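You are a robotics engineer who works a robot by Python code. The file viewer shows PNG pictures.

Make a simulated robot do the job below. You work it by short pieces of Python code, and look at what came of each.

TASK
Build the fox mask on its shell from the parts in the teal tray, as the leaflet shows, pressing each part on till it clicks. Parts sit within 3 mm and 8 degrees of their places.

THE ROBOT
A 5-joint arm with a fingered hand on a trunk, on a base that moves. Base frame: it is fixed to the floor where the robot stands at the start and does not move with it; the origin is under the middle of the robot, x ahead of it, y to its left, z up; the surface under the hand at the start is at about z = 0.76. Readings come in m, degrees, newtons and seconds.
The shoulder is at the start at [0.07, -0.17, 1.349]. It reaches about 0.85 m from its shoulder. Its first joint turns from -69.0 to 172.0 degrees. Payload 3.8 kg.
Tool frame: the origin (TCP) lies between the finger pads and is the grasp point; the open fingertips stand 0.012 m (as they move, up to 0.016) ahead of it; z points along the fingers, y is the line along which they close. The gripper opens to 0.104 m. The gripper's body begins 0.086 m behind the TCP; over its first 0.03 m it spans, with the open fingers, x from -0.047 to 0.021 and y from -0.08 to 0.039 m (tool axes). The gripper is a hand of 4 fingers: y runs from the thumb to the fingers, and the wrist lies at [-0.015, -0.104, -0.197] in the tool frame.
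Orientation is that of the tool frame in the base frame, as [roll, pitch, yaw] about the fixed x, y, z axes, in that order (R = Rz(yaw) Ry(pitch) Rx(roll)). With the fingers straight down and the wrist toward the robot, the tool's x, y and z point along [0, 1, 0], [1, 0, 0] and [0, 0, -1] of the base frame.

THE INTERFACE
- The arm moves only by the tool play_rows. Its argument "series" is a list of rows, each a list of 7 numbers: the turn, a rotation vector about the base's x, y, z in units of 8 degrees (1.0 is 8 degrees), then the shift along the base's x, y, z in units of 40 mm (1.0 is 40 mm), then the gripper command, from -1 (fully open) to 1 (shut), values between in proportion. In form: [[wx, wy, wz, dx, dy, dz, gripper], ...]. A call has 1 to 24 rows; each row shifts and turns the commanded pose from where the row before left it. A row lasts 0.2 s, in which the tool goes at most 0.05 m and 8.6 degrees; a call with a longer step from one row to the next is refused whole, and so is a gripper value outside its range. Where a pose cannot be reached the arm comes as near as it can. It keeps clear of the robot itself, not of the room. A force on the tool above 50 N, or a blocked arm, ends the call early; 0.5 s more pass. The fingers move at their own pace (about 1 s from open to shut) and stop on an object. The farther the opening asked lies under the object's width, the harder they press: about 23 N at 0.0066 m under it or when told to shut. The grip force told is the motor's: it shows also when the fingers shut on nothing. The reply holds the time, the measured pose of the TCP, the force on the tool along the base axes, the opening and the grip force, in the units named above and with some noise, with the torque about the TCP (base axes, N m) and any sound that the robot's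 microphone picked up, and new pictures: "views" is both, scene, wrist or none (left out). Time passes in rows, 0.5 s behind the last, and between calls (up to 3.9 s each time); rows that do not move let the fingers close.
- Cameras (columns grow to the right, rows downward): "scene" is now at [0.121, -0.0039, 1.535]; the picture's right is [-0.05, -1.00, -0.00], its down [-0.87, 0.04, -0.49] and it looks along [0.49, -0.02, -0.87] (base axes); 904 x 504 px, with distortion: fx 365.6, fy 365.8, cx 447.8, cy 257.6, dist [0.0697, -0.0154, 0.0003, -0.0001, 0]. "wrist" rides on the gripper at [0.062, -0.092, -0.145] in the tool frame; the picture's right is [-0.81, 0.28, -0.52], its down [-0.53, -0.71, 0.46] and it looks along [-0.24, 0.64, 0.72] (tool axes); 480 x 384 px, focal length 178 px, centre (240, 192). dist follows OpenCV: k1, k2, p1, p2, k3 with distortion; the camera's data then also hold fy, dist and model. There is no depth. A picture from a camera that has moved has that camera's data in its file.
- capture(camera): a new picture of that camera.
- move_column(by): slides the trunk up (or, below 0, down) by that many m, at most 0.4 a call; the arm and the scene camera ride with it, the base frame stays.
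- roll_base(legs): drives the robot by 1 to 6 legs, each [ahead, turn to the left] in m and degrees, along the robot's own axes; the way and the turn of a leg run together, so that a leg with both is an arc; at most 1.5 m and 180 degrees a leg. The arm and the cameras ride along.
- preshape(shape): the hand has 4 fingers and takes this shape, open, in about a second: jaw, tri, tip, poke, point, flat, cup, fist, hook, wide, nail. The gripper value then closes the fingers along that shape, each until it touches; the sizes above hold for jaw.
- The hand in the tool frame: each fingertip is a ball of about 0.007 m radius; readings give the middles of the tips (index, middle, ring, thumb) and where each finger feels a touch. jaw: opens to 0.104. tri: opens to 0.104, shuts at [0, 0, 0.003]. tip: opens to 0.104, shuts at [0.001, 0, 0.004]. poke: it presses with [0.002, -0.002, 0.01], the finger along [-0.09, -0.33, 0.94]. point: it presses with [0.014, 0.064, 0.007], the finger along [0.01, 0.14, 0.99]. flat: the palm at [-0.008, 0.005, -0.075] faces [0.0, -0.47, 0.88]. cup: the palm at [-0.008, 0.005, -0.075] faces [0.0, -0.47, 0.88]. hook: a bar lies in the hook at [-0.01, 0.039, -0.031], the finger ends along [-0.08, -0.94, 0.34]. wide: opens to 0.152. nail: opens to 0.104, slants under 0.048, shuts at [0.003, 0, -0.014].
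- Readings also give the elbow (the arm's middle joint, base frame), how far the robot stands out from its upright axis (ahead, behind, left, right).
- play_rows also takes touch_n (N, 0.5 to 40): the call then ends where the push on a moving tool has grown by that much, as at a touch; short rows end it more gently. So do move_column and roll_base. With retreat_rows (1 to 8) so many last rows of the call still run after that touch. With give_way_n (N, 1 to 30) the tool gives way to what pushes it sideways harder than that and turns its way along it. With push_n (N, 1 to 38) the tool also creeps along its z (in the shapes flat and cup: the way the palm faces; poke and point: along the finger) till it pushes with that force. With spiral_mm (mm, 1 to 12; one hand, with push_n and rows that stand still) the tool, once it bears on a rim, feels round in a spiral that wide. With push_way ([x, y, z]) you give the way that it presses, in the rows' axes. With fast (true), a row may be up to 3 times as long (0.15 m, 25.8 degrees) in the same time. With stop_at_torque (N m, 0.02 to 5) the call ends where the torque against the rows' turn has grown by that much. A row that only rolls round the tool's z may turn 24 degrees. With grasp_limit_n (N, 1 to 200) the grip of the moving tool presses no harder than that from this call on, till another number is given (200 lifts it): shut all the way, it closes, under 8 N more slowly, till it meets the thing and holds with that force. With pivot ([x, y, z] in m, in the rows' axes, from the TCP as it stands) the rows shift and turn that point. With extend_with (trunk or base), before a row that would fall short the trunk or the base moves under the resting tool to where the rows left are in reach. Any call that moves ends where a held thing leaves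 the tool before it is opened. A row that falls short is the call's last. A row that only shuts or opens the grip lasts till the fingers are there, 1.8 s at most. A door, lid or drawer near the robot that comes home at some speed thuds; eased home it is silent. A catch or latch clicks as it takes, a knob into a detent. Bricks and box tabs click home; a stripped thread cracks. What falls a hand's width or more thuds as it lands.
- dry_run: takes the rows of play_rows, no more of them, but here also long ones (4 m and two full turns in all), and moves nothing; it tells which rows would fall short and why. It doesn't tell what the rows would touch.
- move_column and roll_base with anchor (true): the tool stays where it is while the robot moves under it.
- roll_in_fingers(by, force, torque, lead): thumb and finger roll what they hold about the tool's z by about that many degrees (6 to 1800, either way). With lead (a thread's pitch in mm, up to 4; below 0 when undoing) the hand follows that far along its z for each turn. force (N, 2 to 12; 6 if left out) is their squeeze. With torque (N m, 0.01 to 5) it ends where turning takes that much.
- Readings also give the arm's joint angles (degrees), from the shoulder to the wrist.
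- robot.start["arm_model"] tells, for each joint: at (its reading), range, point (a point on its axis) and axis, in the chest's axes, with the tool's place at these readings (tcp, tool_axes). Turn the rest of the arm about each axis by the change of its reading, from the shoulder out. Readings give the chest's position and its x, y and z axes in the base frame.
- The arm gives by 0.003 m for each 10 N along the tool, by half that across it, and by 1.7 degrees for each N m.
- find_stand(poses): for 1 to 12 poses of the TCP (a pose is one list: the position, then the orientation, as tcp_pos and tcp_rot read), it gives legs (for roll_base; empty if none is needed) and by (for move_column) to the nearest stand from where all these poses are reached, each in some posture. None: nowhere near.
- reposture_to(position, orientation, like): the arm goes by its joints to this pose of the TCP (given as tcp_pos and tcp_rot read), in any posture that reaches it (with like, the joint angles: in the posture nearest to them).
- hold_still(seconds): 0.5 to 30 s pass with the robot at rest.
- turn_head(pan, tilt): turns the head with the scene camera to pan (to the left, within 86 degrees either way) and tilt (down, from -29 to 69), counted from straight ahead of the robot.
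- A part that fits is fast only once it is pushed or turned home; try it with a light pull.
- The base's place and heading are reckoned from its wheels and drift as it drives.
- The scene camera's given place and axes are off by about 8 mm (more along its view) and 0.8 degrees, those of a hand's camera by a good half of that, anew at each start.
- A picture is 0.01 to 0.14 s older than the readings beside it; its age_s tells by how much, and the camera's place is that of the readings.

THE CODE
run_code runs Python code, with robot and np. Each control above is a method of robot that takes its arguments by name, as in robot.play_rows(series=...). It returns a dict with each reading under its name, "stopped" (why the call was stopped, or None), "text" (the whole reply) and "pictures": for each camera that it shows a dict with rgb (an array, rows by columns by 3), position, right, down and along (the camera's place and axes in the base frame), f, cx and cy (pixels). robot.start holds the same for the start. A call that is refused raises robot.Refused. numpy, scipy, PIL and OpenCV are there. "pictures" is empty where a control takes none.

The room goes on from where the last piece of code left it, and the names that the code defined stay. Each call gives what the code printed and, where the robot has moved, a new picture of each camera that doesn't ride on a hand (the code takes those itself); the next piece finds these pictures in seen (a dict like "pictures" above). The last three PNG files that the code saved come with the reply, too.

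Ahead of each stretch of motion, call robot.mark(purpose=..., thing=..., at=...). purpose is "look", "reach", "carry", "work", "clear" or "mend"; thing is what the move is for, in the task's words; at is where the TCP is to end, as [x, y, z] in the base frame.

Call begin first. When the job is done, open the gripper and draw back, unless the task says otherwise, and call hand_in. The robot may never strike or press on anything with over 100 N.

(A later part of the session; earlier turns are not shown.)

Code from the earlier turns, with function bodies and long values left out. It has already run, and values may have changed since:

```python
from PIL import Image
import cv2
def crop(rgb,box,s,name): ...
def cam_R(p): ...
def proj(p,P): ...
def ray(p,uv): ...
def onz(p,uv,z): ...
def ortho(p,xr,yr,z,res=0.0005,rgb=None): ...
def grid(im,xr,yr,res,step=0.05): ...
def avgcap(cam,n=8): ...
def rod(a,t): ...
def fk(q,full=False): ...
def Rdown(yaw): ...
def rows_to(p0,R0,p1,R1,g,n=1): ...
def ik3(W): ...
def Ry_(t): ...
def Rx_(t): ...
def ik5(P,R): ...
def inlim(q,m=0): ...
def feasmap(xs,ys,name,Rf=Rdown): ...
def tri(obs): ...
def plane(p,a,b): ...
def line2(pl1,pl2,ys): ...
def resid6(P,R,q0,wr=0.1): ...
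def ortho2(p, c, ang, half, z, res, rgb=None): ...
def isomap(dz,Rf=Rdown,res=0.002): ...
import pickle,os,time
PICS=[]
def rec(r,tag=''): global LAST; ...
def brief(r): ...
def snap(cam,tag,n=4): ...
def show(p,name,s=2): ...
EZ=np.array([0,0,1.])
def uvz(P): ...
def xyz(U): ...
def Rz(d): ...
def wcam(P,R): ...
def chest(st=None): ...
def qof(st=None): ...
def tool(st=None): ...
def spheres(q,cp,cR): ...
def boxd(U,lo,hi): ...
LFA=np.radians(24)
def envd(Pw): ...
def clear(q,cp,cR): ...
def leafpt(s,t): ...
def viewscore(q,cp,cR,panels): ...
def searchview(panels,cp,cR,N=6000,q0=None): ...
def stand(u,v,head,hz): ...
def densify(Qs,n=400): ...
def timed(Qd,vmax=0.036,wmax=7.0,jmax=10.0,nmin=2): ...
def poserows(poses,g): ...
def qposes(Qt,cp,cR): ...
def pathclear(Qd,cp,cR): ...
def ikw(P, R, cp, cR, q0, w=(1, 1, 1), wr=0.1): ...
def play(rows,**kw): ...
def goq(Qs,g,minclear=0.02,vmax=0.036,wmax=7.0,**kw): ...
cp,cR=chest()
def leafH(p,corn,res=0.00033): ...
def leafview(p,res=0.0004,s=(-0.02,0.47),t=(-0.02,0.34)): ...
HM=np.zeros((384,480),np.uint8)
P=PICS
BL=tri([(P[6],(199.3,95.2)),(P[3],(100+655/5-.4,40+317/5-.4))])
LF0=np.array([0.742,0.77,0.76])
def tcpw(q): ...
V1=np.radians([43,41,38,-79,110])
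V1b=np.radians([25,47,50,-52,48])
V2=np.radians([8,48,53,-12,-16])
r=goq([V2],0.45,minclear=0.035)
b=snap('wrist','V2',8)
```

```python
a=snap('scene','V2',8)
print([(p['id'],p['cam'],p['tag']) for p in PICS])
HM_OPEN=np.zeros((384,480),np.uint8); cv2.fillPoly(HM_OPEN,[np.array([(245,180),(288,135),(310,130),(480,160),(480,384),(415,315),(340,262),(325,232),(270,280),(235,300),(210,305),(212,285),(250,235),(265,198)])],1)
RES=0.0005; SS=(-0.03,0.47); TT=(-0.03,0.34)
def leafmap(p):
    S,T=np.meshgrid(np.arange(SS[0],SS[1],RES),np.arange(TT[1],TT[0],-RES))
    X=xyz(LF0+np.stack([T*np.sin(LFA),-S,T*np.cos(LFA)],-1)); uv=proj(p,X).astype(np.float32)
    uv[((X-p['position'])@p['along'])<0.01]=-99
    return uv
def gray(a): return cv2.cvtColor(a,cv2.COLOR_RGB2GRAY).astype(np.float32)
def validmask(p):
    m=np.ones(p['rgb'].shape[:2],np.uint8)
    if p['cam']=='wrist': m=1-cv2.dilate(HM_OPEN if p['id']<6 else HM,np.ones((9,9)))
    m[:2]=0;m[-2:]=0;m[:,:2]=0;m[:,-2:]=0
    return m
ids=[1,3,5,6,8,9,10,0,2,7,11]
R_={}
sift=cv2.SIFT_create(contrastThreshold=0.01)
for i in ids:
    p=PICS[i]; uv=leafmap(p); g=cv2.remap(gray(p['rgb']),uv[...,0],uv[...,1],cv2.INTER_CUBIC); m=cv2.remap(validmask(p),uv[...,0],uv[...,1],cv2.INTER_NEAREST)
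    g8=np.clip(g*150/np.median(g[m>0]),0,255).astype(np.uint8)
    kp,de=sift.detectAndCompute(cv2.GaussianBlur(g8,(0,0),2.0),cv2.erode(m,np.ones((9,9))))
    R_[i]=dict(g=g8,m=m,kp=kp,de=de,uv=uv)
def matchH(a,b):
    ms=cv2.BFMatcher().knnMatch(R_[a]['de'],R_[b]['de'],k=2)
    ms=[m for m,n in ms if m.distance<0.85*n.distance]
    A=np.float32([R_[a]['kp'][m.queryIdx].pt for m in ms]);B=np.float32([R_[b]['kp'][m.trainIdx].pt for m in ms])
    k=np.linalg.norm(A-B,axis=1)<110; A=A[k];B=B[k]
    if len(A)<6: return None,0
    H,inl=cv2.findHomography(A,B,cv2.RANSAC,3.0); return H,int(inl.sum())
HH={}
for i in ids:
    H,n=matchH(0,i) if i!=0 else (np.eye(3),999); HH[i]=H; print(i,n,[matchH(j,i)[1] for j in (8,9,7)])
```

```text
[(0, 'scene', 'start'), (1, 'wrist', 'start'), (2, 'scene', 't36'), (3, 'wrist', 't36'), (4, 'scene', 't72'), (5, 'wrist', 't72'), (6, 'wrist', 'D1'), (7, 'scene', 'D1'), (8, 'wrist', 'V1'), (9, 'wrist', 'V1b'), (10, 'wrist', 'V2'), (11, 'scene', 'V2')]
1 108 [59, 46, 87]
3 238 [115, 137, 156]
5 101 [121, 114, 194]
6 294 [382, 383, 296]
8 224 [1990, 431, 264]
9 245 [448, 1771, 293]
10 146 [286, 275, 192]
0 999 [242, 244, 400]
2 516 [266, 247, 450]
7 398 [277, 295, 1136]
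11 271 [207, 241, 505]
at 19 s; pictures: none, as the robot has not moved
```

```python
from scipy.ndimage import map_coordinates
Hs,Ws=R_[0]['g'].shape
gx,gy=np.meshgrid(np.arange(Ws,dtype=np.float32),np.arange(Hs,dtype=np.float32))
def nrm(g,m):
    m=m.astype(np.float32); b=lambda a,s: cv2.GaussianBlur(a*m,(0,0),s)/(cv2.GaussianBlur(m,(0,0),s)+1e-6)
    return b(g,2.2)/(b(g,25)+1e-3)-1
def rc2px(p,xy):
    s=SS[0]+xy[...,0]*RES; t=TT[1]-xy[...,1]*RES
    return proj(p,xyz(LF0+np.stack([t*np.sin(LFA),-s,t*np.cos(LFA)],-1)))
HH[1]=matchH(0,1)[0]
for i in (8,9,10,5):
    HH[i]=matchH(6 if i!=5 else 7,i)[0]@HH[6 if i!=5 else 7]
def warped(i):
    xy=cv2.perspectiveTransform(np.dstack([gx,gy]),HH[i]); uv=rc2px(PICS[i],xy).astype(np.float32)
    g=cv2.remap(gray(PICS[i]['rgb']),uv[...,0],uv[...,1],cv2.INTER_CUBIC); m=cv2.remap(validmask(PICS[i]),uv[...,0],uv[...,1],cv2.INTER_NEAREST)
    sc=np.minimum(np.linalg.norm(np.gradient(uv,axis=0),axis=-1),np.linalg.norm(np.gradient(uv,axis=1),axis=-1))
    return nrm(g,m),m,sc
for it in range(3):
    WW={i:warped(i) for i in ids}
    if it==0: ref=WW[6][0]*WW[6][1]+WW[0][0]*(1-WW[6][1])
    else:
        st=np.array([np.where(WW[i][1]>0,WW[i][0],np.nan) for i in ids]); ref=np.nan_to_num(np.nanmedian(st,0)).astype(np.float32)
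    msk=np.zeros((Hs,Ws),np.uint8); msk[110:615,110:925]=1
    pts=cv2.goodFeaturesToTrack(ref.astype(np.float32),220,0.03,22,mask=msk,blockSize=11)[:,0].astype(int)
    OBS=[]
    for i in ids:
        g,m,sc=WW[i]; A=[];B=[];SC=[]
        for k,(x,y) in enumerate(pts):
            w=20;s=9
            if not m[y-w-s:y+w+s+1,x-w-s:x+w+s+1].all() or sc[y,x]<0.13: continue
            c=cv2.matchTemplate(g[y-w-s:y+w+s+1,x-w-s:x+w+s+1].astype(np.float32),ref[y-w:y+w+1,x-w:x+w+1].astype(np.float32),cv2.TM_CCOEFF_NORMED)
            a,b=np.unravel_index(c.argmax(),c.shape)
            if c[a,b]<0.9 or min(a,b)==0 or max(a,b)==2*s: continue
            dx=0.5*(c[a,b-1]-c[a,b+1])/(c[a,b-1]-2*c[a,b]+c[a,b+1]); dy=0.5*(c[a-1,b]-c[a+1,b])/(c[a-1,b]-2*c[a,b]+c[a+1,b])
            xy=cv2.perspectiveTransform(np.float32([[[x+b-s+dx,y+a-s+dy]]]),HH[i])[0,0]
            A.append((x,y));B.append(xy); OBS.append((i,k,*rc2px(PICS[i],xy.astype(float))))
        if len(A)>=10: HH[i]=cv2.findHomography(np.float32(A),np.float32(B),cv2.RANSAC,2.0)[0]
        if it==2: print(i,len(A),end='; ')
OBS=np.array(OBS); LPTS=pts
Image.fromarray(np.clip(ref*150+150,0,255).astype(np.uint8)).save('a.png')
```

```text
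1 44; 3 4; 5 39; 6 111; 8 153; 9 120; 10 78; 0 182; 2 182; 7 149; 11 96;
at 19 s; pictures: a.png
```

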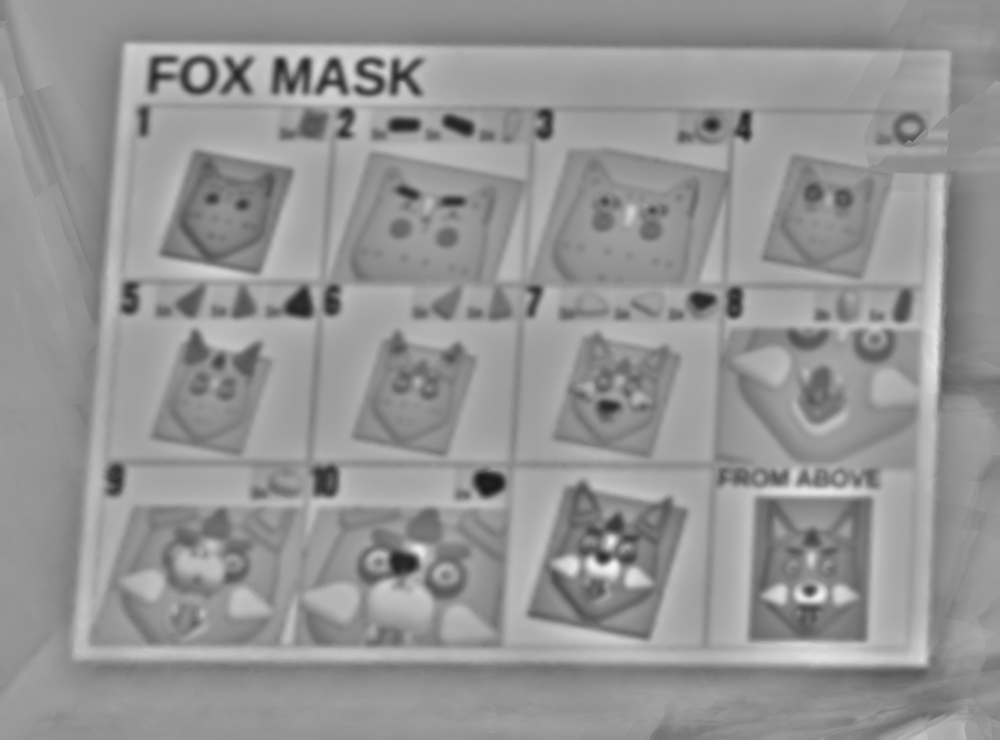

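```python
from scipy.sparse import lil_matrix
def corr(p,he,base=None,dp=None):
    # he: (rotvec, shift) in camera frame ; base: (dx,dy,dth) world correction of the odometry frame
    M=cam_R(p); pos=np.array(p['position'])+M.T@he[3:6]; M=rod3(he[:3])@M
    if dp is not None: pos=pos+dp[3:]; M=M@rod3(dp[:3]).T
    if base is not None:
        Rb=rod(EZ,base[2]); pos=Rb@pos+np.array([base[0],base[1],0]); M=M@Rb.T
    q={k:p[k] for k in ('f','cx','cy','fy','dist','rgb','cam','id','tag','state') if k in p}; q.update(position=pos,right=M[0],down=M[1],along=M[2])
    if len(he)>6:
        q['f']=p['f']*(1+he[6]); q['fy']=p.get('fy',p['f'])*(1+he[6]); q['cx']=p['cx']+he[7]; q['cy']=p['cy']+he[8]
    return q
def rod3(v):
    t=np.linalg.norm(v); return np.eye(3) if t<1e-12 else rod(np.asarray(v)/t,t)
def runBA(obs,X0,planar,ids,verbose=True,fixstand=2,sig=None):
    # obs rows: pic, point, u, v, sigma
    stands=sorted({PICS[i]['stand'] for i in ids}-{fixstand}); n=len(X0)
    oB=18; oP=oB+3*len(stands); oPl=oP+6*len(ids); oX=oPl+3
    x0=np.r_[np.zeros(oX),np.array(X0).ravel()]; x0[oPl:oPl+3]=[0.742,0,np.tan(LFA)]
    def cams(x):
        return {i:corr(PICS[i],x[0:9] if PICS[i]['cam']=='wrist' else x[9:18],None if PICS[i]['stand']==fixstand else x[oB+3*stands.index(PICS[i]['stand']):][:3],x[oP+6*j:][:6]) for j,i in enumerate(ids)}
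    sel={i:obs[obs[:,0]==i] for i in ids}
    pri=np.r_[[0.01]*3,[0.005]*3,0.004,0.7,0.7,[0.016]*3,[0.01]*3,0.004,0.7,0.7,[0.02,0.02,0.03]*len(stands),([0.0008]*3+[0.0003]*3)*len(ids)]
    def f(x):
        C=cams(x); X=x[oX:].reshape(-1,3); r=[]
        for i in ids: o=sel[i]; r.append(((proj(C[i],X[o[:,1].astype(int)])-o[:,2:4])/o[:,4:5]).ravel())
        U=uvz(X[planar]); pl=x[oPl:oPl+3]
        r.append((U[:,0]-pl[0]-pl[1]*(U[:,1]-0.55)-pl[2]*(U[:,2]-0.76))/0.0002); r.append(x[:oPl]/pri); r.append(((X-X0)/0.1).ravel())
        return np.concatenate(r)
    m=len(f(x0)); J=lil_matrix((m,len(x0)),dtype=int); k=0
    for j,i in enumerate(ids):
        for o in sel[i]:
            J[k:k+2,:oP]=1; J[k:k+2,oP+6*j:oP+6*j+6]=1; J[k:k+2,oX+3*int(o[1]):oX+3*int(o[1])+3]=1; k+=2
    for a in planar: J[k,oPl:oX]=1; J[k,oX+3*a:oX+3*a+3]=1; k+=1
    for a in range(oPl): J[k,a]=1; k+=1
    for a in range(3*n): J[k,oX+a]=1; k+=1
    from scipy.optimize._numdiff import approx_derivative,group_columns
    from scipy.sparse.linalg import spsolve
    from scipy.sparse import diags
    grp=group_columns(J.tocsc()); x=x0.copy(); nobs=2*len(obs)
    for it in range(12):
        r=f(x); Jm=approx_derivative(f,x,method='2-point',abs_step=1e-7,sparsity=(J.tocsc(),grp))
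        w=np.ones(m)
        if it>2: w[:nobs]=1/(1+(r[:nobs]/2)**2)
        A=(Jm.T@diags(w)@Jm).tocsc(); x=x-spsolve(A,Jm.T@(w*r))
    C=cams(x); X=x[oX:].reshape(-1,3); sd=np.sqrt(np.diag(np.linalg.inv(A.toarray())))
    if verbose:
        for i in ids: o=sel[i]; print(i,len(o),np.median(np.linalg.norm(proj(C[i],X[o[:,1].astype(int)])-o[:,2:4],axis=1)).round(2),end=' | ')
        print('\nwrist',np.degrees(x[:3]),x[3:6]*1000,x[6:9],'sd',np.degrees(sd[:3]),sd[3:6]*1000,sd[6:9]); print('scene',np.degrees(x[9:12]),x[12:15]*1000,x[15:18]); print('stands',stands,x[oB:oP],'plane',x[oPl:oX])
    return dict(x=x,C=C,X=X,sd=sd[oX:].reshape(-1,3),hw=x[:9],hs=x[9:18],base={s:x[oB+3*j:][:3] for j,s in enumerate(stands)},plane=x[oPl:oX])
X0=np.array([leafpt(SS[0]+x*RES,TT[1]-y*RES) for x,y in LPTS])
obsL=np.c_[OBS,np.full(len(OBS),0.3)]
t=time.time(); BA=runBA(obsL,X0,list(range(len(X0))),ids); print(time.time()-t)
```

```text
1 44 0.05 | 3 4 0.09 | 5 39 0.06 | 6 111 0.04 | 8 153 0.05 | 9 120 0.05 | 10 78 0.06 | 0 182 0.05 | 2 182 0.04 | 7 149 0.04 | 11 96 0.04 | 
wrist [-0.0225  0.2178 -0.1491] [-0.6834  3.3472  8.0167] [ 0.001  -0.6723 -0.4321] sd [0.0509 0.0467 0.0523] [1.0486 0.3614 0.8821] [0.0013 0.2303 0.1971]
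scene [ 0.359  -0.7233 -0.2796] [2.065  5.941  4.5871] [-0.001  -0.4104 -0.3351]
stands [0, 1] [0.003  0.001  0.0151 0.0014 0.0012 0.0063] plane [ 0.7248 -0.0068  0.5765]
2.3275532722473145
at 19 s; pictures: none, as the robot has not moved
```

```python
PEG0=dict(earL2=(773,83),earL1=(738,117),browLo=(715,186),browLi=(751,243),triL=(834,266),triR=(876,312),blazeT=(792,319),blazeB=(742,345),browRi=(871,377),browRo=(927,423),earR1=(1022,432),earR2=(1077,423),eyeL=(634,238),eyeR=(826,452),cheekLo=(303,171),cheekLi=(370,238),muzL=(506,379),muzR=(607,491),cheekRi=(731,638),cheekRo=(788,709),mouthL=(282,491),mouthR=(379,600))
PN=list(PEG0)
uv6=np.array([[40+(a+.5)/5-.5,90+(b+.5)/5-.5] for a,b in PEG0.values()])
C=BA['C']
# height from the earR1/earR2 pegs
for nm,o in dict(earR1=[(9,(76.5,320)),(10,(137,85)),(6,uv6[PN.index('earR1')])],earR2=[(9,(116.5,305.5)),(10,(136,124)),(6,uv6[PN.index('earR2')])],blazeT=[(8,(201,336)),(10,(195,35)),(6,uv6[PN.index('blazeT')])]).items():
    print(nm,tri([(C[i],uv) for i,uv in o]))
def overlay(p,pts,box,s,name=None,lines=(),col=(0,255,0),gam=1.0):
    im=p['rgb'] if gam==1 else (255*(p['rgb']/255.)**gam).astype(np.uint8)
    im=np.array(Image.fromarray(im).crop(box).resize((int((box[2]-box[0])*s),int((box[3]-box[1])*s)),Image.BICUBIC))
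    f=lambda uv:((np.asarray(uv)-box[:2]+.5)*s-.5)
    for X in pts:
        a=f(proj(p,X)) 
        if np.abs(a).max()<1e4: cv2.drawMarker(im,(int(round(a[0])),int(round(a[1]))),col,cv2.MARKER_CROSS,7,1)
    for k,L in enumerate(lines):
        c=[(0,255,0),(0,255,255),(255,0,255),(255,255,0)][k%4] if not isinstance(L,tuple) else L[1]
        L=L[0] if isinstance(L,tuple) else L
        cv2.polylines(im,[np.round(f(proj(p,L))*16).astype(np.int32)],True,c,1,cv2.LINE_AA,4)
    if name: Image.fromarray(im).save(name)
    return im
PX=onz(C[6],uv6,0.818)
overlay(C[8],PX,(90,270,320,384),5,'a.png'); overlay(C[10],PX,(110,0,240,150),6,'b.png'); overlay(C[11],PX,(570,170,740,290),6,'c.png')
```

```text
earR1 (array([0.7288, 0.2981, 0.8182]), [0.3, 0.2, 0.1])
earR2 (array([0.7512, 0.2794, 0.8177]), [0.5, 0.4, 0.2])
blazeT (array([0.7109, 0.3853, 0.8262]), [2.1, 12.7, 4.7])
at 19 s; pictures: a.png, b.png, c.png
```

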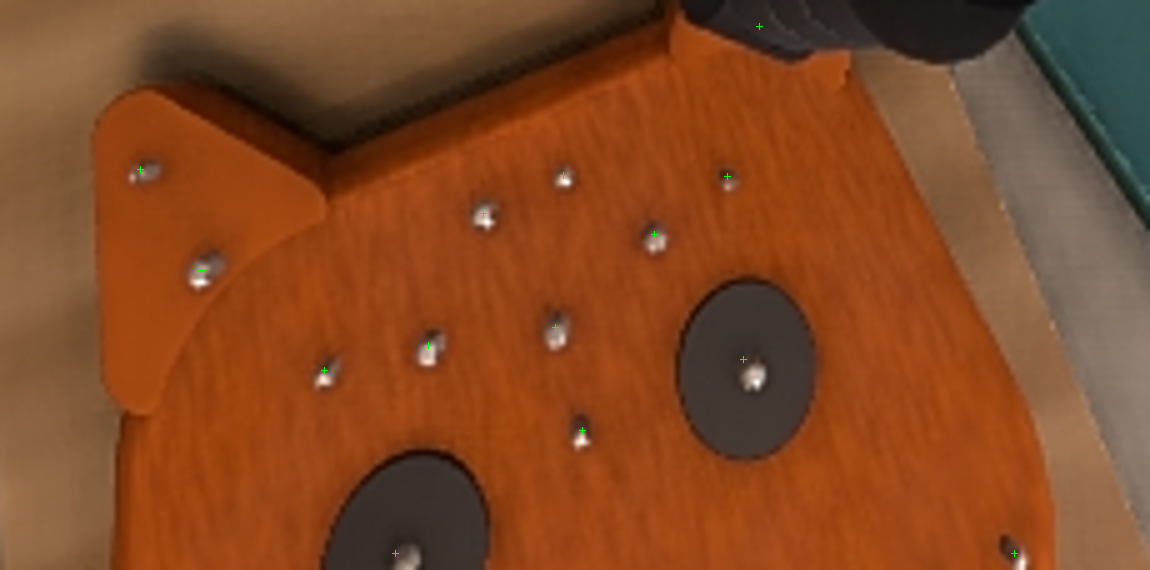

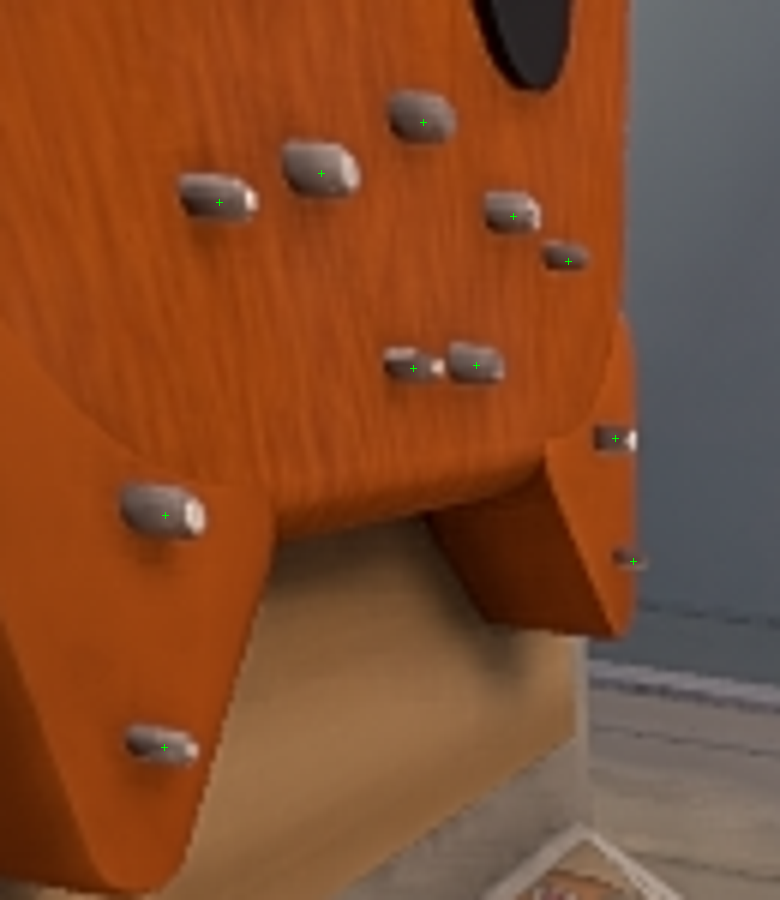

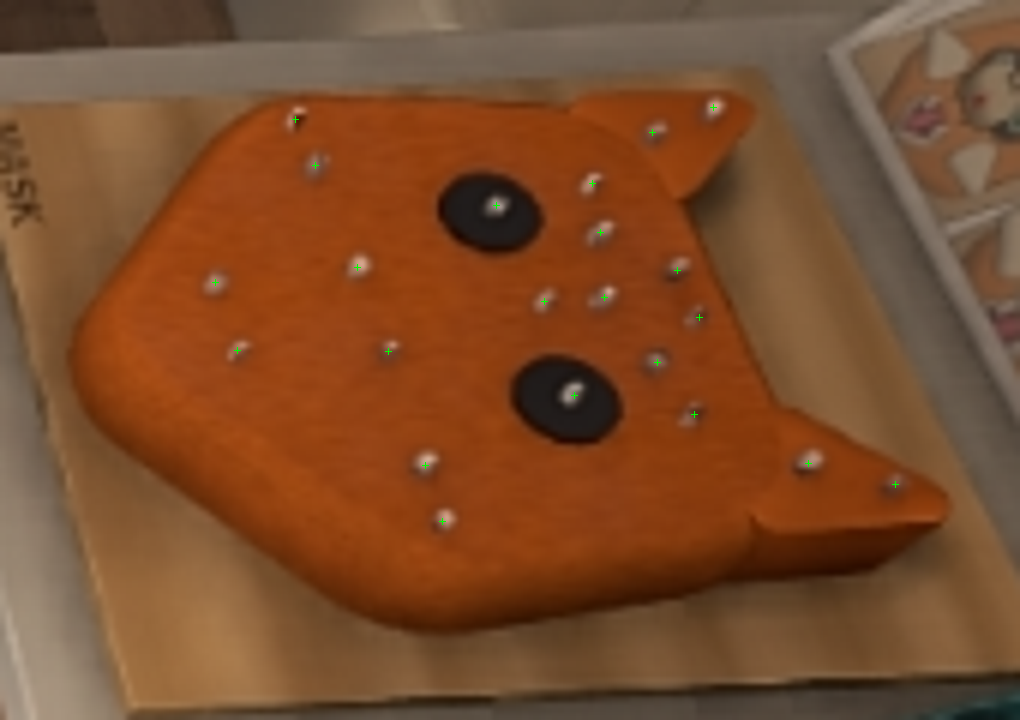

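```python
def pegblob(c,X,h=0.004,r=0.0028,iters=3,mask=None):
    rgb=c['rgb'].astype(np.float32); D=rgb[...,0]-rgb[...,2]
    th=np.linspace(0,2*np.pi,12,endpoint=False)
    cyl=np.array([X+[r*np.cos(a),r*np.sin(a),z] for a in th for z in(-h,h)])
    if (X-c['position'])@c['along']<0.03: return None
    uv=proj(c,cyl); u0=proj(c,X); hull=cv2.convexHull((uv-u0).astype(np.float32))[:,0]; u=u0.copy()
    for it in range(iters):
        w=int(np.abs(hull).max()+7); x,y=np.round(u).astype(int)
        if x-w<0 or y-w<0 or x+w>=D.shape[1] or y+w>=D.shape[0]: return None
        if mask is not None and not mask[y-w+3:y+w-2,x-w+3:x+w-2].all(): return None
        xx,yy=np.meshgrid(np.arange(x-w,x+w+1),np.arange(y-w,y+w+1))
        sd=np.array([cv2.pointPolygonTest(hull,(float(a-u[0]),float(b-u[1])),True) for a,b in zip(xx.ravel(),yy.ravel())]).reshape(xx.shape)
        d=D[y-w:y+w+1,x-w:x+w+1]; ring=(sd<-2.0)&(sd>-4); bg=np.median(d[ring])
        if bg<40: return None
        wt=np.clip((1-d/bg-0.2)/0.6,0,1)*(sd>-2.0-(1.5 if it==0 else 0))
        if wt.sum()<2: return None
        u=np.array([(wt*xx).sum(),(wt*yy).sum()])/wt.sum()
    bad=np.mean(d[ring]<0.6*bg)
    return (u,wt.sum()/cv2.contourArea(hull),bad)
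nL=len(X0); obsP=[]
for i in (3,6,8,9,10,0,2,7,11):
    n=0
    for k,nm in enumerate(PN):
        if nm.startswith('eye'): continue
        b=pegblob(C[i],PX[k],mask=validmask(PICS[i]))
        if b is not None and b[2]<0.06 and np.linalg.norm(b[0]-proj(C[i],PX[k]))<4: obsP.append((i,nL+k,*b[0],0.35 if i!=10 else 0.5)); n+=1
    print(i,n,end='; ')
obsP=np.array(obsP)
BA=runBA(np.r_[obsL,obsP],np.r_[BA['X'][:nL],PX],list(range(nL)),ids); C=BA['C']
for k,nm in enumerate(PN):
    o=obsP[obsP[:,1]==nL+k]; print(nm,uvz(BA['X'][nL+k])*1000,[(int(a[0]),round(float(np.linalg.norm(proj(C[int(a[0])],BA['X'][nL+k])-a[2:4])),1)) for a in o])
```

```text
3 11; 6 17; 8 10; 9 3; 10 6; 0 15; 2 9; 7 7; 11 17; 1 44 0.05 | 3 15 0.1 | 5 39 0.06 | 6 128 0.04 | 8 163 0.05 | 9 123 0.05 | 10 84 0.06 | 0 197 0.05 | 2 191 0.04 | 7 156 0.04 | 11 113 0.05 | 
wrist [-0.0226  0.22   -0.156 ] [-0.5587  3.363   8.1809] [ 0.0006 -0.5926 -0.433 ] sd [0.0446 0.0438 0.049 ] [0.9793 0.3037 0.8341] [0.0012 0.1947 0.1316]
scene [ 0.4028 -0.7229 -0.3219] [1.59   5.1827 4.2081] [-0.0007 -0.4772 -0.1348]
stands [0, 1] [ 0.0027  0.0001  0.0159  0.0012 -0.0001  0.0072] plane [ 0.7249 -0.0071  0.5765]
earL2 [625.0422 675.7663 817.3816] [(8, 0.0), (9, 0.0)]
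earL1 [598.1267 664.7713 818.2614] [(6, 0.1), (8, 0.0), (0, 0.1), (2, 0.2), (11, 0.1)]
browLo [565.5586 641.4195 818.0054] [(6, 0.1), (8, 0.1), (0, 0.0), (11, 0.1)]
browLi [560.6871 617.6217 817.803 ] [(3, 0.2), (6, 0.1), (8, 0.1), (10, 0.1), (0, 0.0), (2, 0.1), (11, 0.1)]
triL [583.3419 598.5292 817.7829] [(6, 0.2), (8, 0.0), (0, 0.2), (2, 0.1), (11, 0.1)]
triR [583.5911 576.6622 818.2979] [(6, 0.2), (8, 0.1), (11, 0.3)]
blazeT [551.7948 587.482  817.7009] [(6, 0.1), (8, 0.1), (10, 0.1), (0, 0.1), (11, 0.1)]
blazeB [529.6369 587.2273 817.8716] [(3, 0.0), (6, 0.1), (8, 0.1), (0, 0.1), (11, 0.1)]
browRi [561.1665 557.6073 817.6687] [(3, 0.0), (6, 0.0), (8, 0.1), (10, 0.1), (0, 0.1), (2, 0.0), (11, 0.1)]
browRo [566.326  533.7872 817.8139] [(3, 0.3), (6, 0.2), (8, 0.1), (10, 0.2), (11, 0.1)]
earR1 [599.2311 510.799  817.7245] [(3, 0.9), (9, 0.0), (10, 0.2), (0, 0.1), (2, 0.1), (11, 0.1)]
earR2 [626.2742 500.0954 817.7239] [(9, 0.1), (10, 0.2), (11, 2.4)]
eyeL [525.7422 633.2052 818.    ] []
eyeR [526.2732 544.1313 818.    ] []
cheekLo [460.0582 680.4106 817.8982] [(6, 0.0)]
cheekLi [460.9317 656.0809 818.6117] [(3, 0.1), (6, 0.1), (0, 0.1), (2, 0.0), (7, 0.1), (11, 0.0)]
muzL [463.2628 606.0591 818.8092] [(3, 0.1), (6, 0.1), (0, 0.0), (2, 0.1), (7, 0.1), (11, 0.1)]
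muzR [463.4949 566.5408 818.6456] [(3, 0.0), (6, 0.0), (0, 0.0), (7, 0.0), (11, 0.0)]
cheekRi [461.9118 516.3534 818.5657] [(3, 0.0), (6, 0.0), (0, 0.1), (2, 0.1), (7, 0.1), (11, 0.0)]
cheekRo [461.0283 492.7409 818.9619] [(6, 0.1), (0, 0.1), (7, 0.1), (11, 0.1)]
mouthL [407.692  602.1653 818.2517] [(3, 0.1), (6, 0.1), (0, 0.1), (2, 0.1), (7, 0.1), (11, 0.1)]
mouthR [407.7448 570.0953 818.5603] [(3, 0.1), (6, 0.0), (0, 0.2), (7, 0.1)]
at 19 s; pictures: none, as the robot has not moved
```

```python
pl=BA['plane']; LFA=np.arctan(pl[2]); LF0=np.array([pl[0]+pl[1]*(0.765-0.55),0.765,0.76])
def leafX(S,T): 
    return xyz(np.stack([LF0[0]+T*np.sin(LFA)-pl[1]*S,LF0[1]-S,LF0[2]+T*np.cos(LFA)],-1))
def leaffuse(s,t,res,use=(6,8,9,10,0,2,7,11,5),pw=5):
    S,T=np.meshgrid(np.arange(s[0],s[1],res),np.arange(t[1],t[0],-res)); X=leafX(S,T); acc=0;ws=0
    for i in use:
        uv=proj(C[i],X).astype(np.float32); im=cv2.remap(PICS[i]['rgb'],uv[...,0],uv[...,1],cv2.INTER_LANCZOS4).astype(np.float32)
        m=cv2.remap(validmask(PICS[i]),uv[...,0],uv[...,1],cv2.INTER_NEAREST).astype(np.float32)
        if i in(7,11) : m*=0.0 if i==11 else (T>0.035)
        if m.sum()<100: continue
        sc=np.minimum(np.linalg.norm(np.gradient(uv,axis=0),axis=-1),np.linalg.norm(np.gradient(uv,axis=1),axis=-1))/res/1000
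        w=cv2.GaussianBlur(cv2.erode(m,np.ones((15,15))),(0,0),3)*m*sc**pw
        im*=200/np.percentile(im[m>0],90,axis=0)
        acc=acc+im*w[...,None]; ws=ws+w
    return np.clip(acc/(ws[...,None]+1e-12),0,255).astype(np.uint8)
Image.fromarray(leaffuse((-0.005,0.445),(0,0.32),0.0003)).save('a.png')
Image.fromarray(leaffuse((0.335,0.415),(0.008,0.098),0.00008)).save('b.png')
```

```text
at 19 s; pictures: a.png, b.png
```

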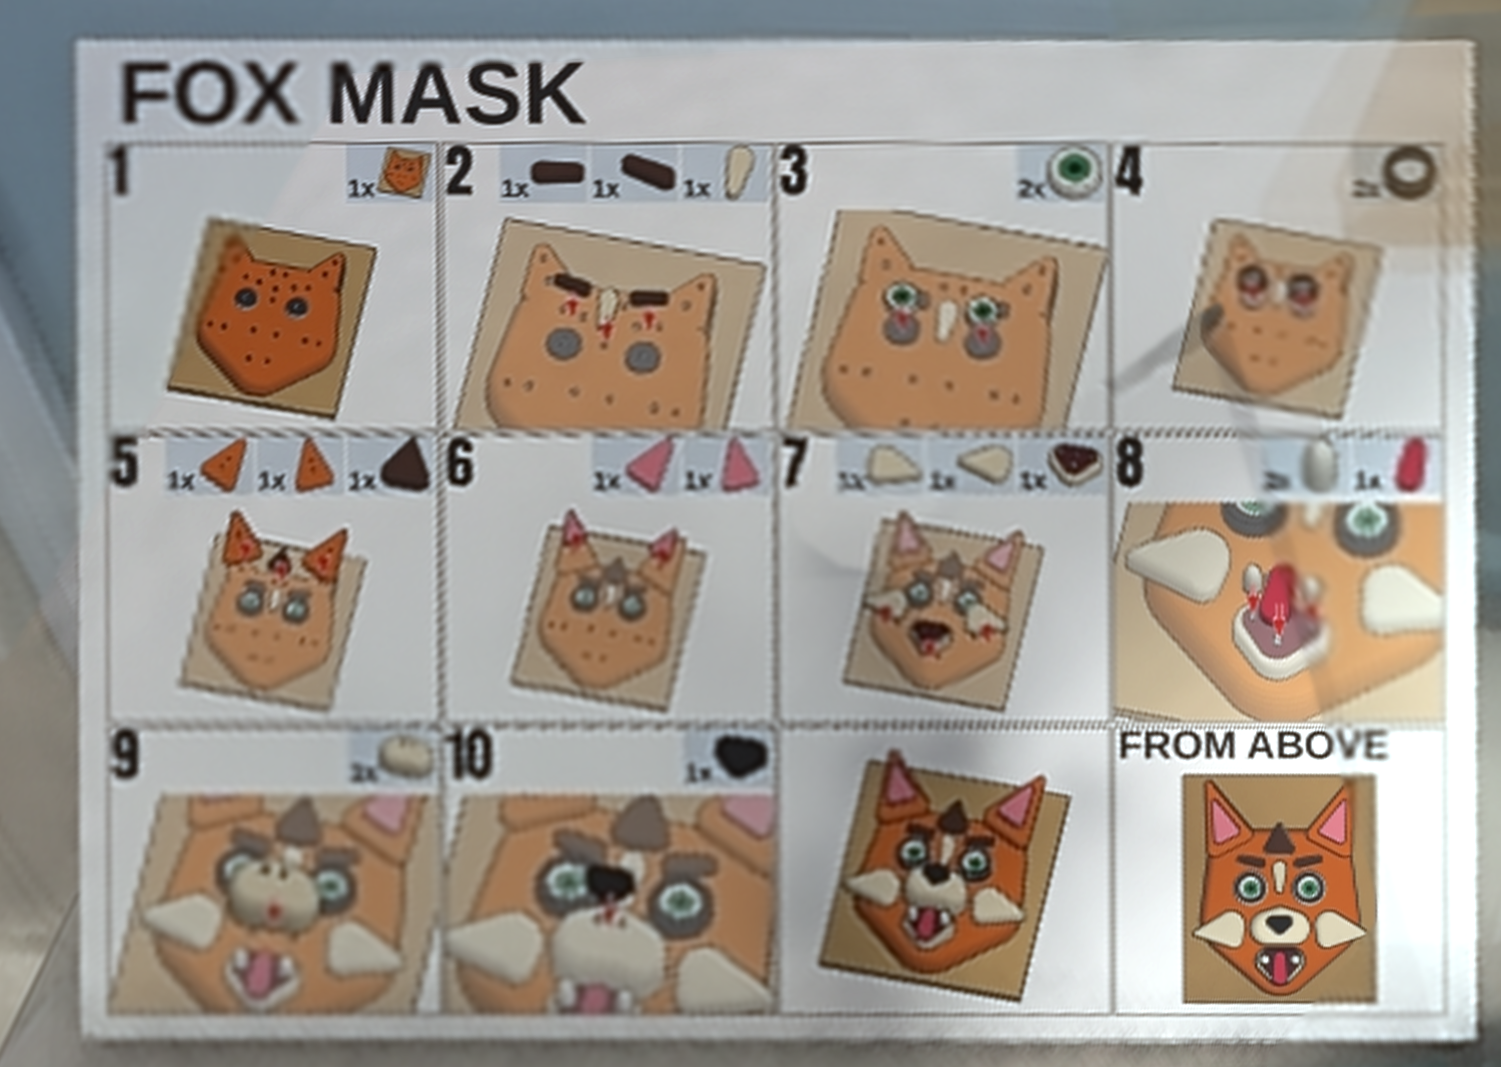

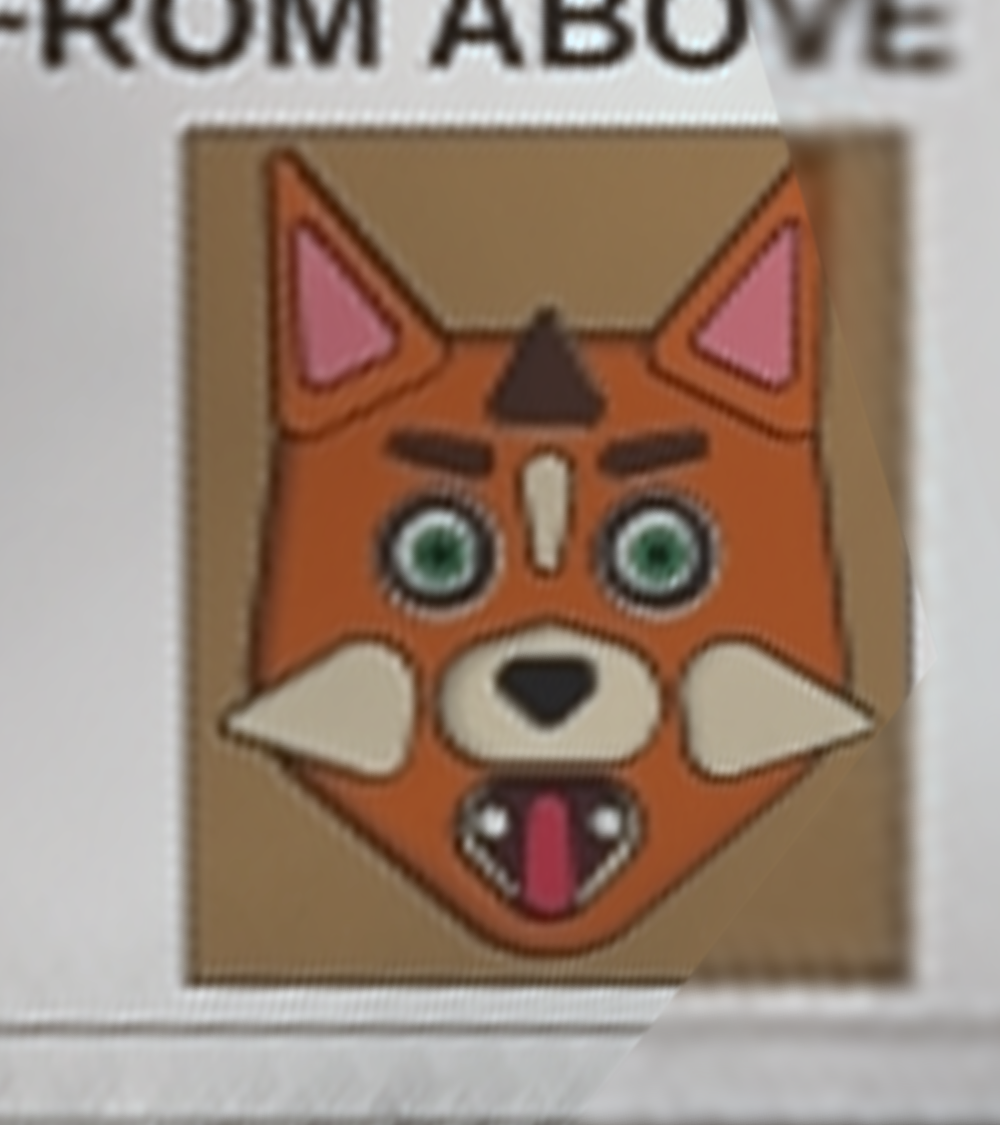

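```python
PEG={nm:BA['X'][nL+k].copy() for k,nm in enumerate(PN)}
# mask frame from symmetric peg pairs
prs=[('earL1','earR1'),('earL2','earR2'),('browLo','browRo'),('browLi','browRi'),('triL','triR'),('cheekLi','cheekRi'),('cheekLo','cheekRo'),('muzL','muzR'),('mouthL','mouthR')]
d=sum((PEG[a]-PEG[b])[:2]*np.linalg.norm(PEG[a]-PEG[b]) for a,b in prs); MB=np.r_[d/np.linalg.norm(d),0]; MA=np.cross(MB,EZ)
mid=np.array([(PEG[a]+PEG[b])/2 for a,b in prs]); MO=MA*(xyz([0.526,0.587,0])@MA)+MB*np.mean(mid@MB)
MANG=np.degrees(np.arctan2(MA[1],MA[0])); print('mask heading',MANG,MO,(mid-MO)@MB*1000)
def m2w(a): a=np.asarray(a,float); return MO+a[...,0:1]*MA+a[...,1:2]*MB+a[...,2:3]*EZ
def w2m(X): X=np.asarray(X,float)-MO; return np.stack([X@MA,X@MB,X[...,2]],-1)
for nm in PN: print(nm,(w2m(PEG[nm])*1000).round(1))
def mgrid(im,half,res,step=0.02,c=(0,0)): return grid(im,(c[0]-half[0],c[0]+half[0]),(c[1]-half[1],c[1]+half[1]),res,step)
ims=[mgrid(ortho2(C[i],MO,MANG,(0.2,0.17),z,0.0005),(0.2,0.17),0.0005,0.04) for i,z in((6,0.764),(0,0.764),(8,0.764),(11,0.764))]
Image.fromarray(np.hstack(ims[:2])).save('a.png');Image.fromarray(np.hstack(ims[2:])).save('b.png')
ims=[mgrid(ortho2(C[i],MO,MANG,(0.2,0.17),z,0.0005),(0.2,0.17),0.0005,0.04) for i,z in((6,0.814),(8,0.814))]
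Image.fromarray(np.hstack(ims)).save('c.png')
```

```text
mask heading -17.825797717348475 [0.6831 0.3934 0.    ] [ 0.2223  0.1918  0.2543  0.2982  0.1322 -0.4492 -0.0849 -0.3792 -0.1854]
earL2 [ 99.6  88.  817.4]
earL1 [ 72.6  77.2 818.3]
browLo [ 39.9  54.1 818. ]
browLi [ 34.9  30.3 817.8]
triL [ 57.4  11.1 817.8]
triR [ 57.5 -10.8 818.3]
blazeT [ 25.8   0.2 817.7]
blazeB [  3.6   0.1 817.9]
browRi [ 35.  -29.7 817.7]
browRo [ 40.  -53.6 817.8]
earR1 [ 72.7 -76.8 817.7]
earR2 [ 99.7 -87.6 817.7]
eyeL [  0.   46.1 818. ]
eyeR [ -0. -43. 818.]
cheekLo [-65.3  93.8 817.9]
cheekLi [-64.6  69.4 818.6]
muzL [-62.6  19.4 818.8]
muzR [-62.6 -20.1 818.6]
cheekRi [-64.5 -70.3 818.6]
cheekRo [-65.6 -93.9 819. ]
mouthL [-118.2   15.8  818.3]
mouthR [-118.4  -16.2  818.6]
at 19 s; pictures: a.png, b.png, c.png
```

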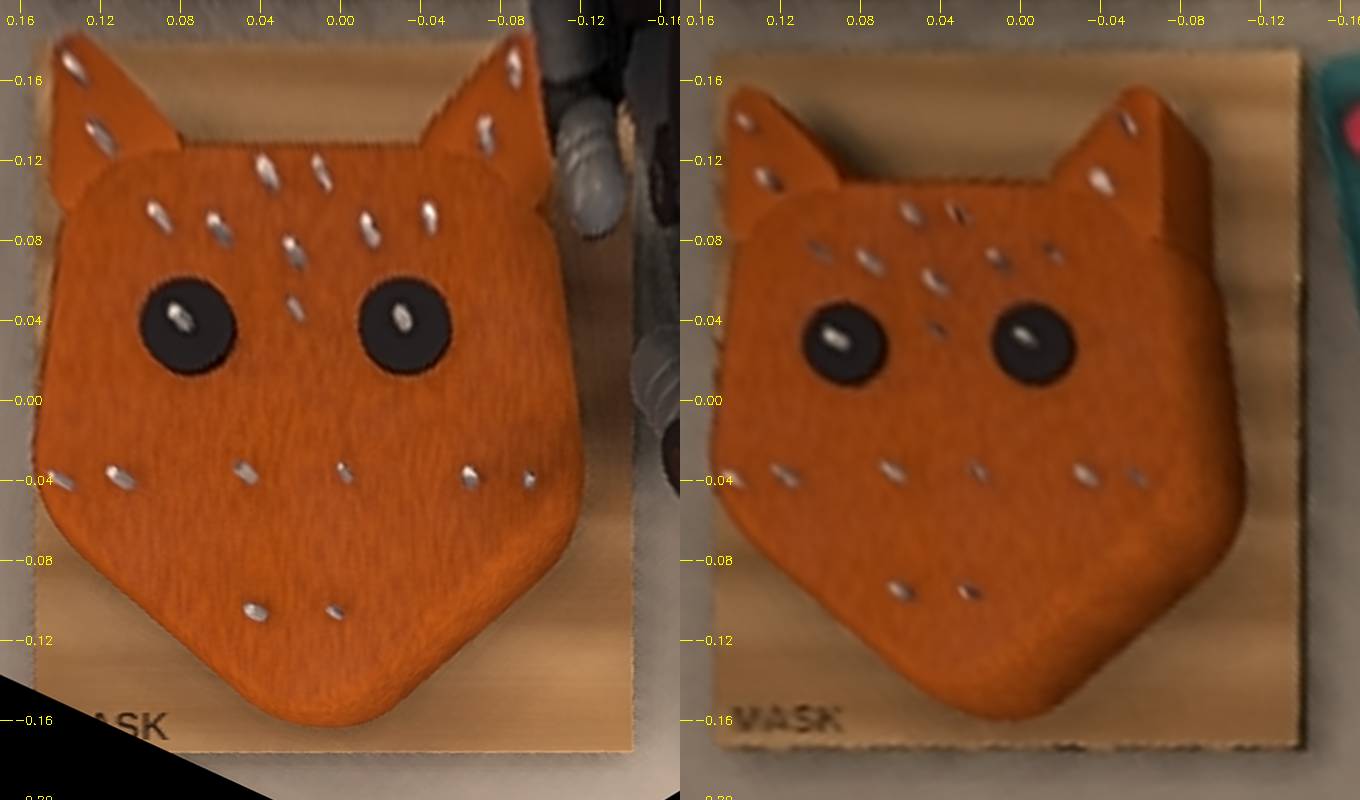

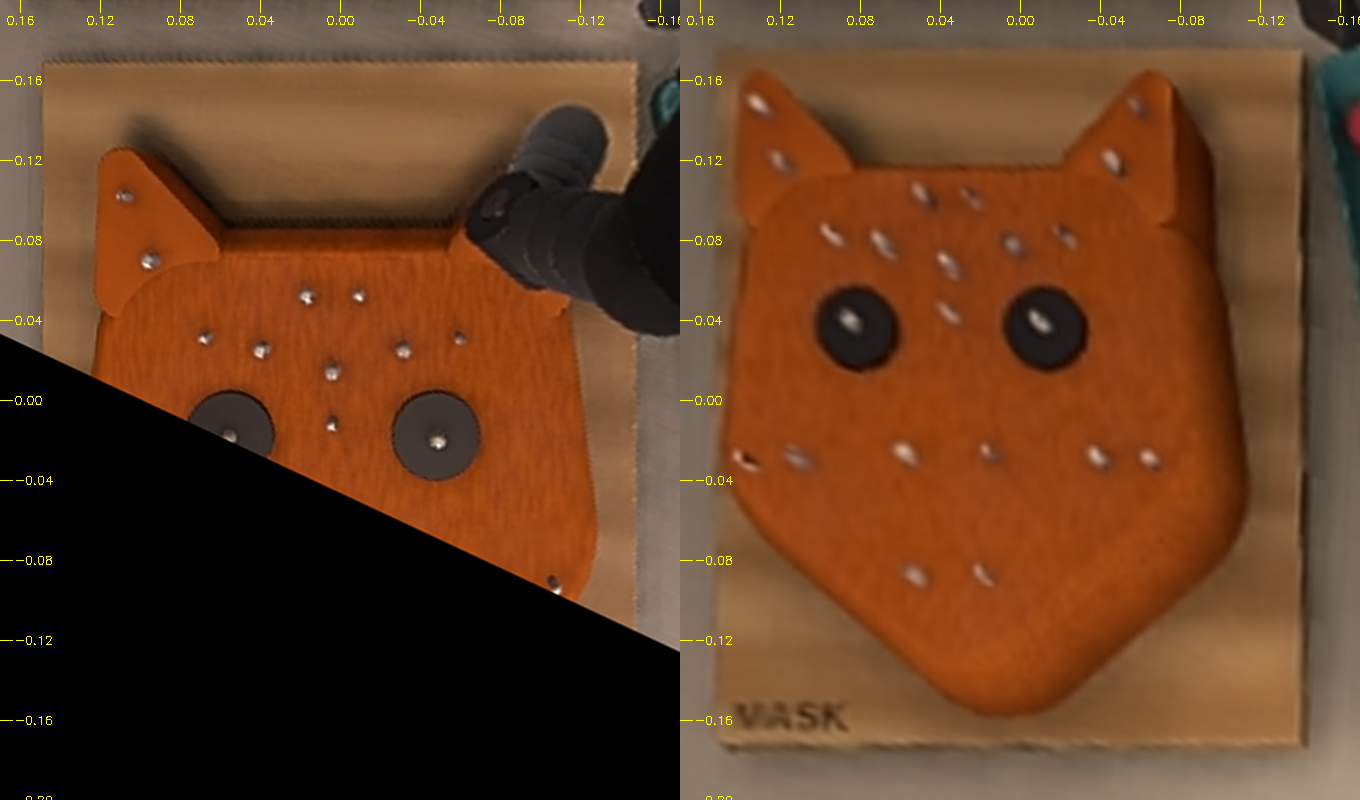

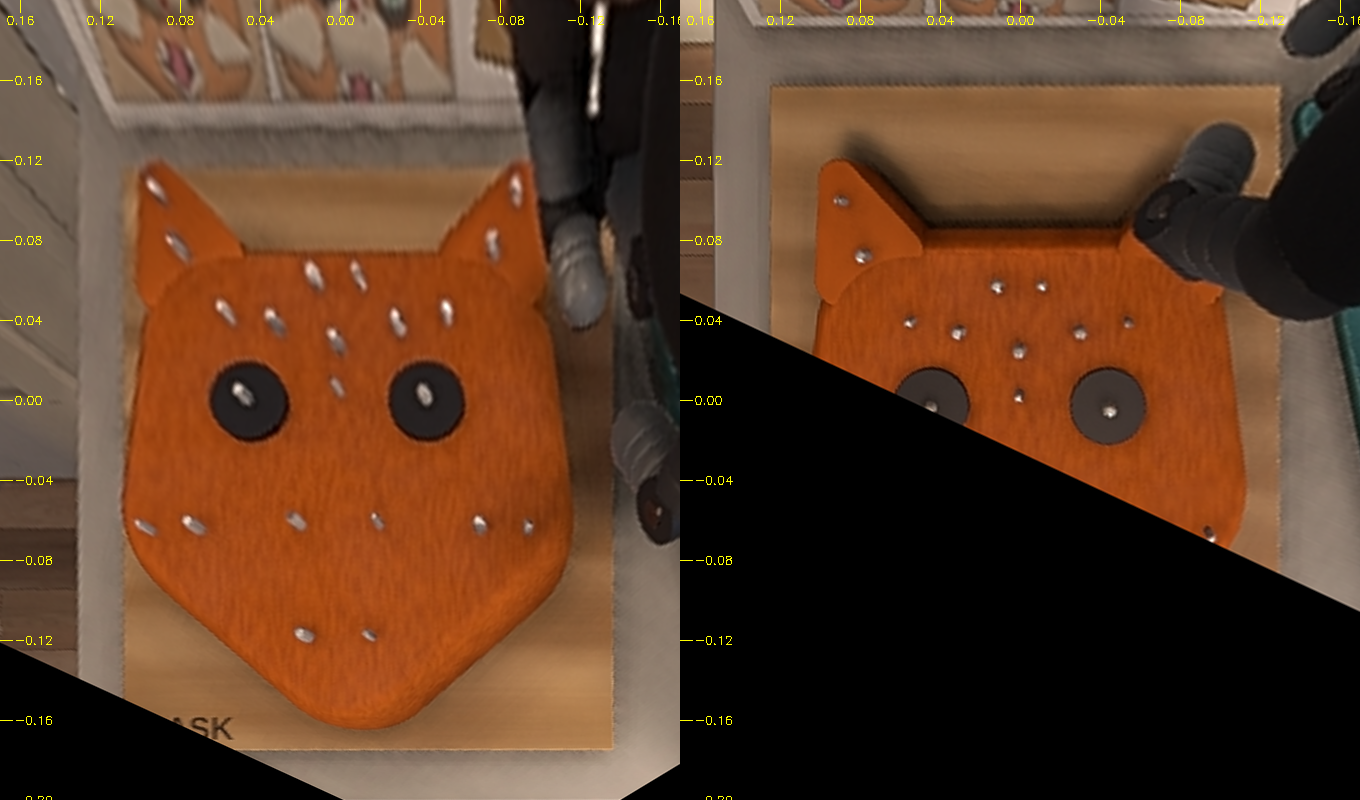

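```python
def o2px(i,z,col,row): return proj(C[i],m2w([0.2-row*0.0005,0.17-col*0.0005,z]))
def trim(o): X,e=tri([(C[i],o2px(i,z,c,r)) for i,z,c,r in o]); return (w2m(X)*1000).round(1),e
print('TL',trim([(8,.764,43,62),(0,.764,715-680,51),(11,.764,716-680,48)]))
print('TR',trim([(8,.764,637,62),(0,.764,1298-680,52),(11,.764,1302-680,49)]))
print('BR',trim([(6,.764,633,751),(0,.764,1298-680,744),(11,.764,1302-680,744)]))
print('eyeR',trim([(6,.814,426.5,400.5),(8,.814,1107.5-680,406)]))
LA=leaffuse((0.335,0.415),(0.008,0.098),0.00008,use=(10,))
LA2=leaffuse((0.335,0.415),(0.008,0.098),0.00008,use=(10,9))
g=LA2.astype(float).sum(-1)
print('x edges',np.argmin(np.diff(g[600:900].mean(0))[150:250])+150,np.argmax(np.diff(g[500:650].mean(0))[870:950])+870)
print('y edges',np.argmin(np.diff(g[:,350:700].mean(1))[100:160])+100,np.argmax(np.diff(g[:,250:600].mean(1))[950:1010])+950)
for x0 in(438,657):
    w=np.clip(200-g[522:584,x0-31:x0+31],0,None); yy,xx=np.mgrid[522:584,x0-31:x0+31]; print((w*xx).sum()/w.sum(),(w*yy).sum()/w.sum())
```

```text
TL (array([166.7, 143.6, 774.1]), [0.1, 0.1, 0.1])
TR (array([ 166.5, -144.8,  774. ]), [0.1, 0.2, 0.2])
BR (array([-175.4, -144.5,  773.2]), [0.2, 0.3, 0.3])
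eyeR (array([ -2.2, -43.7, 816.6]), [0.1, 0.1])
x edges 184 911
y edges 125 986
439.15803829881986 553.8602389965115
657.8530135301353 554.3377121771217
at 19 s; pictures: none, as the robot has not moved
```

```python
LSC=0.3995e-3
def leaf_mask_img(ar,br,res,src=None):
    A,B=np.meshgrid(np.arange(ar[1],ar[0],-res),np.arange(br[1],br[0],-res),indexing='ij')
    return cv2.remap(LA2 if src is None else src,(548.5-B/LSC).astype(np.float32),(554.1-(A+0.0022)/LSC).astype(np.float32),cv2.INTER_CUBIC)
PM={nm:w2m(PEG[nm])[:2] for nm in PN}
for a,b in prs:
    m=(PM[a]+PM[b]*[1,-1])/2; PM[a]=m; PM[b]=m*[1,-1]
PM['blazeT'][1]=0;PM['blazeB'][1]=0; PM['eyeL']=np.array([-0.0022,0.0437]); PM['eyeR']=np.array([-0.0022,-0.0437])
def drawm(ar,br,res,name,polys=(),src=None):
    im=leaf_mask_img(ar,br,res,src); f=lambda a:np.stack([(br[1]-np.asarray(a)[...,1])/res,(ar[1]-np.asarray(a)[...,0])/res],-1)
    for nm,a in PM.items(): cv2.circle(im,tuple(np.round(f(a)*16).astype(int).tolist()),int(0.002/res*16),(0,255,255),1,cv2.LINE_AA,4)
    for L in polys: cv2.polylines(im,[np.round(f(L)*16).astype(np.int32)],True,(0,255,0),1,cv2.LINE_AA,4)
    Image.fromarray(grid(im,ar,br,res,0.02)).save(name)
drawm((-0.035,0.17),(-0.14,0.14),0.0002,'a.png'); drawm((-0.17,-0.015),(-0.14,0.14),0.0002,'b.png')
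```

```text
at 19 s; pictures: a.png, b.png
```

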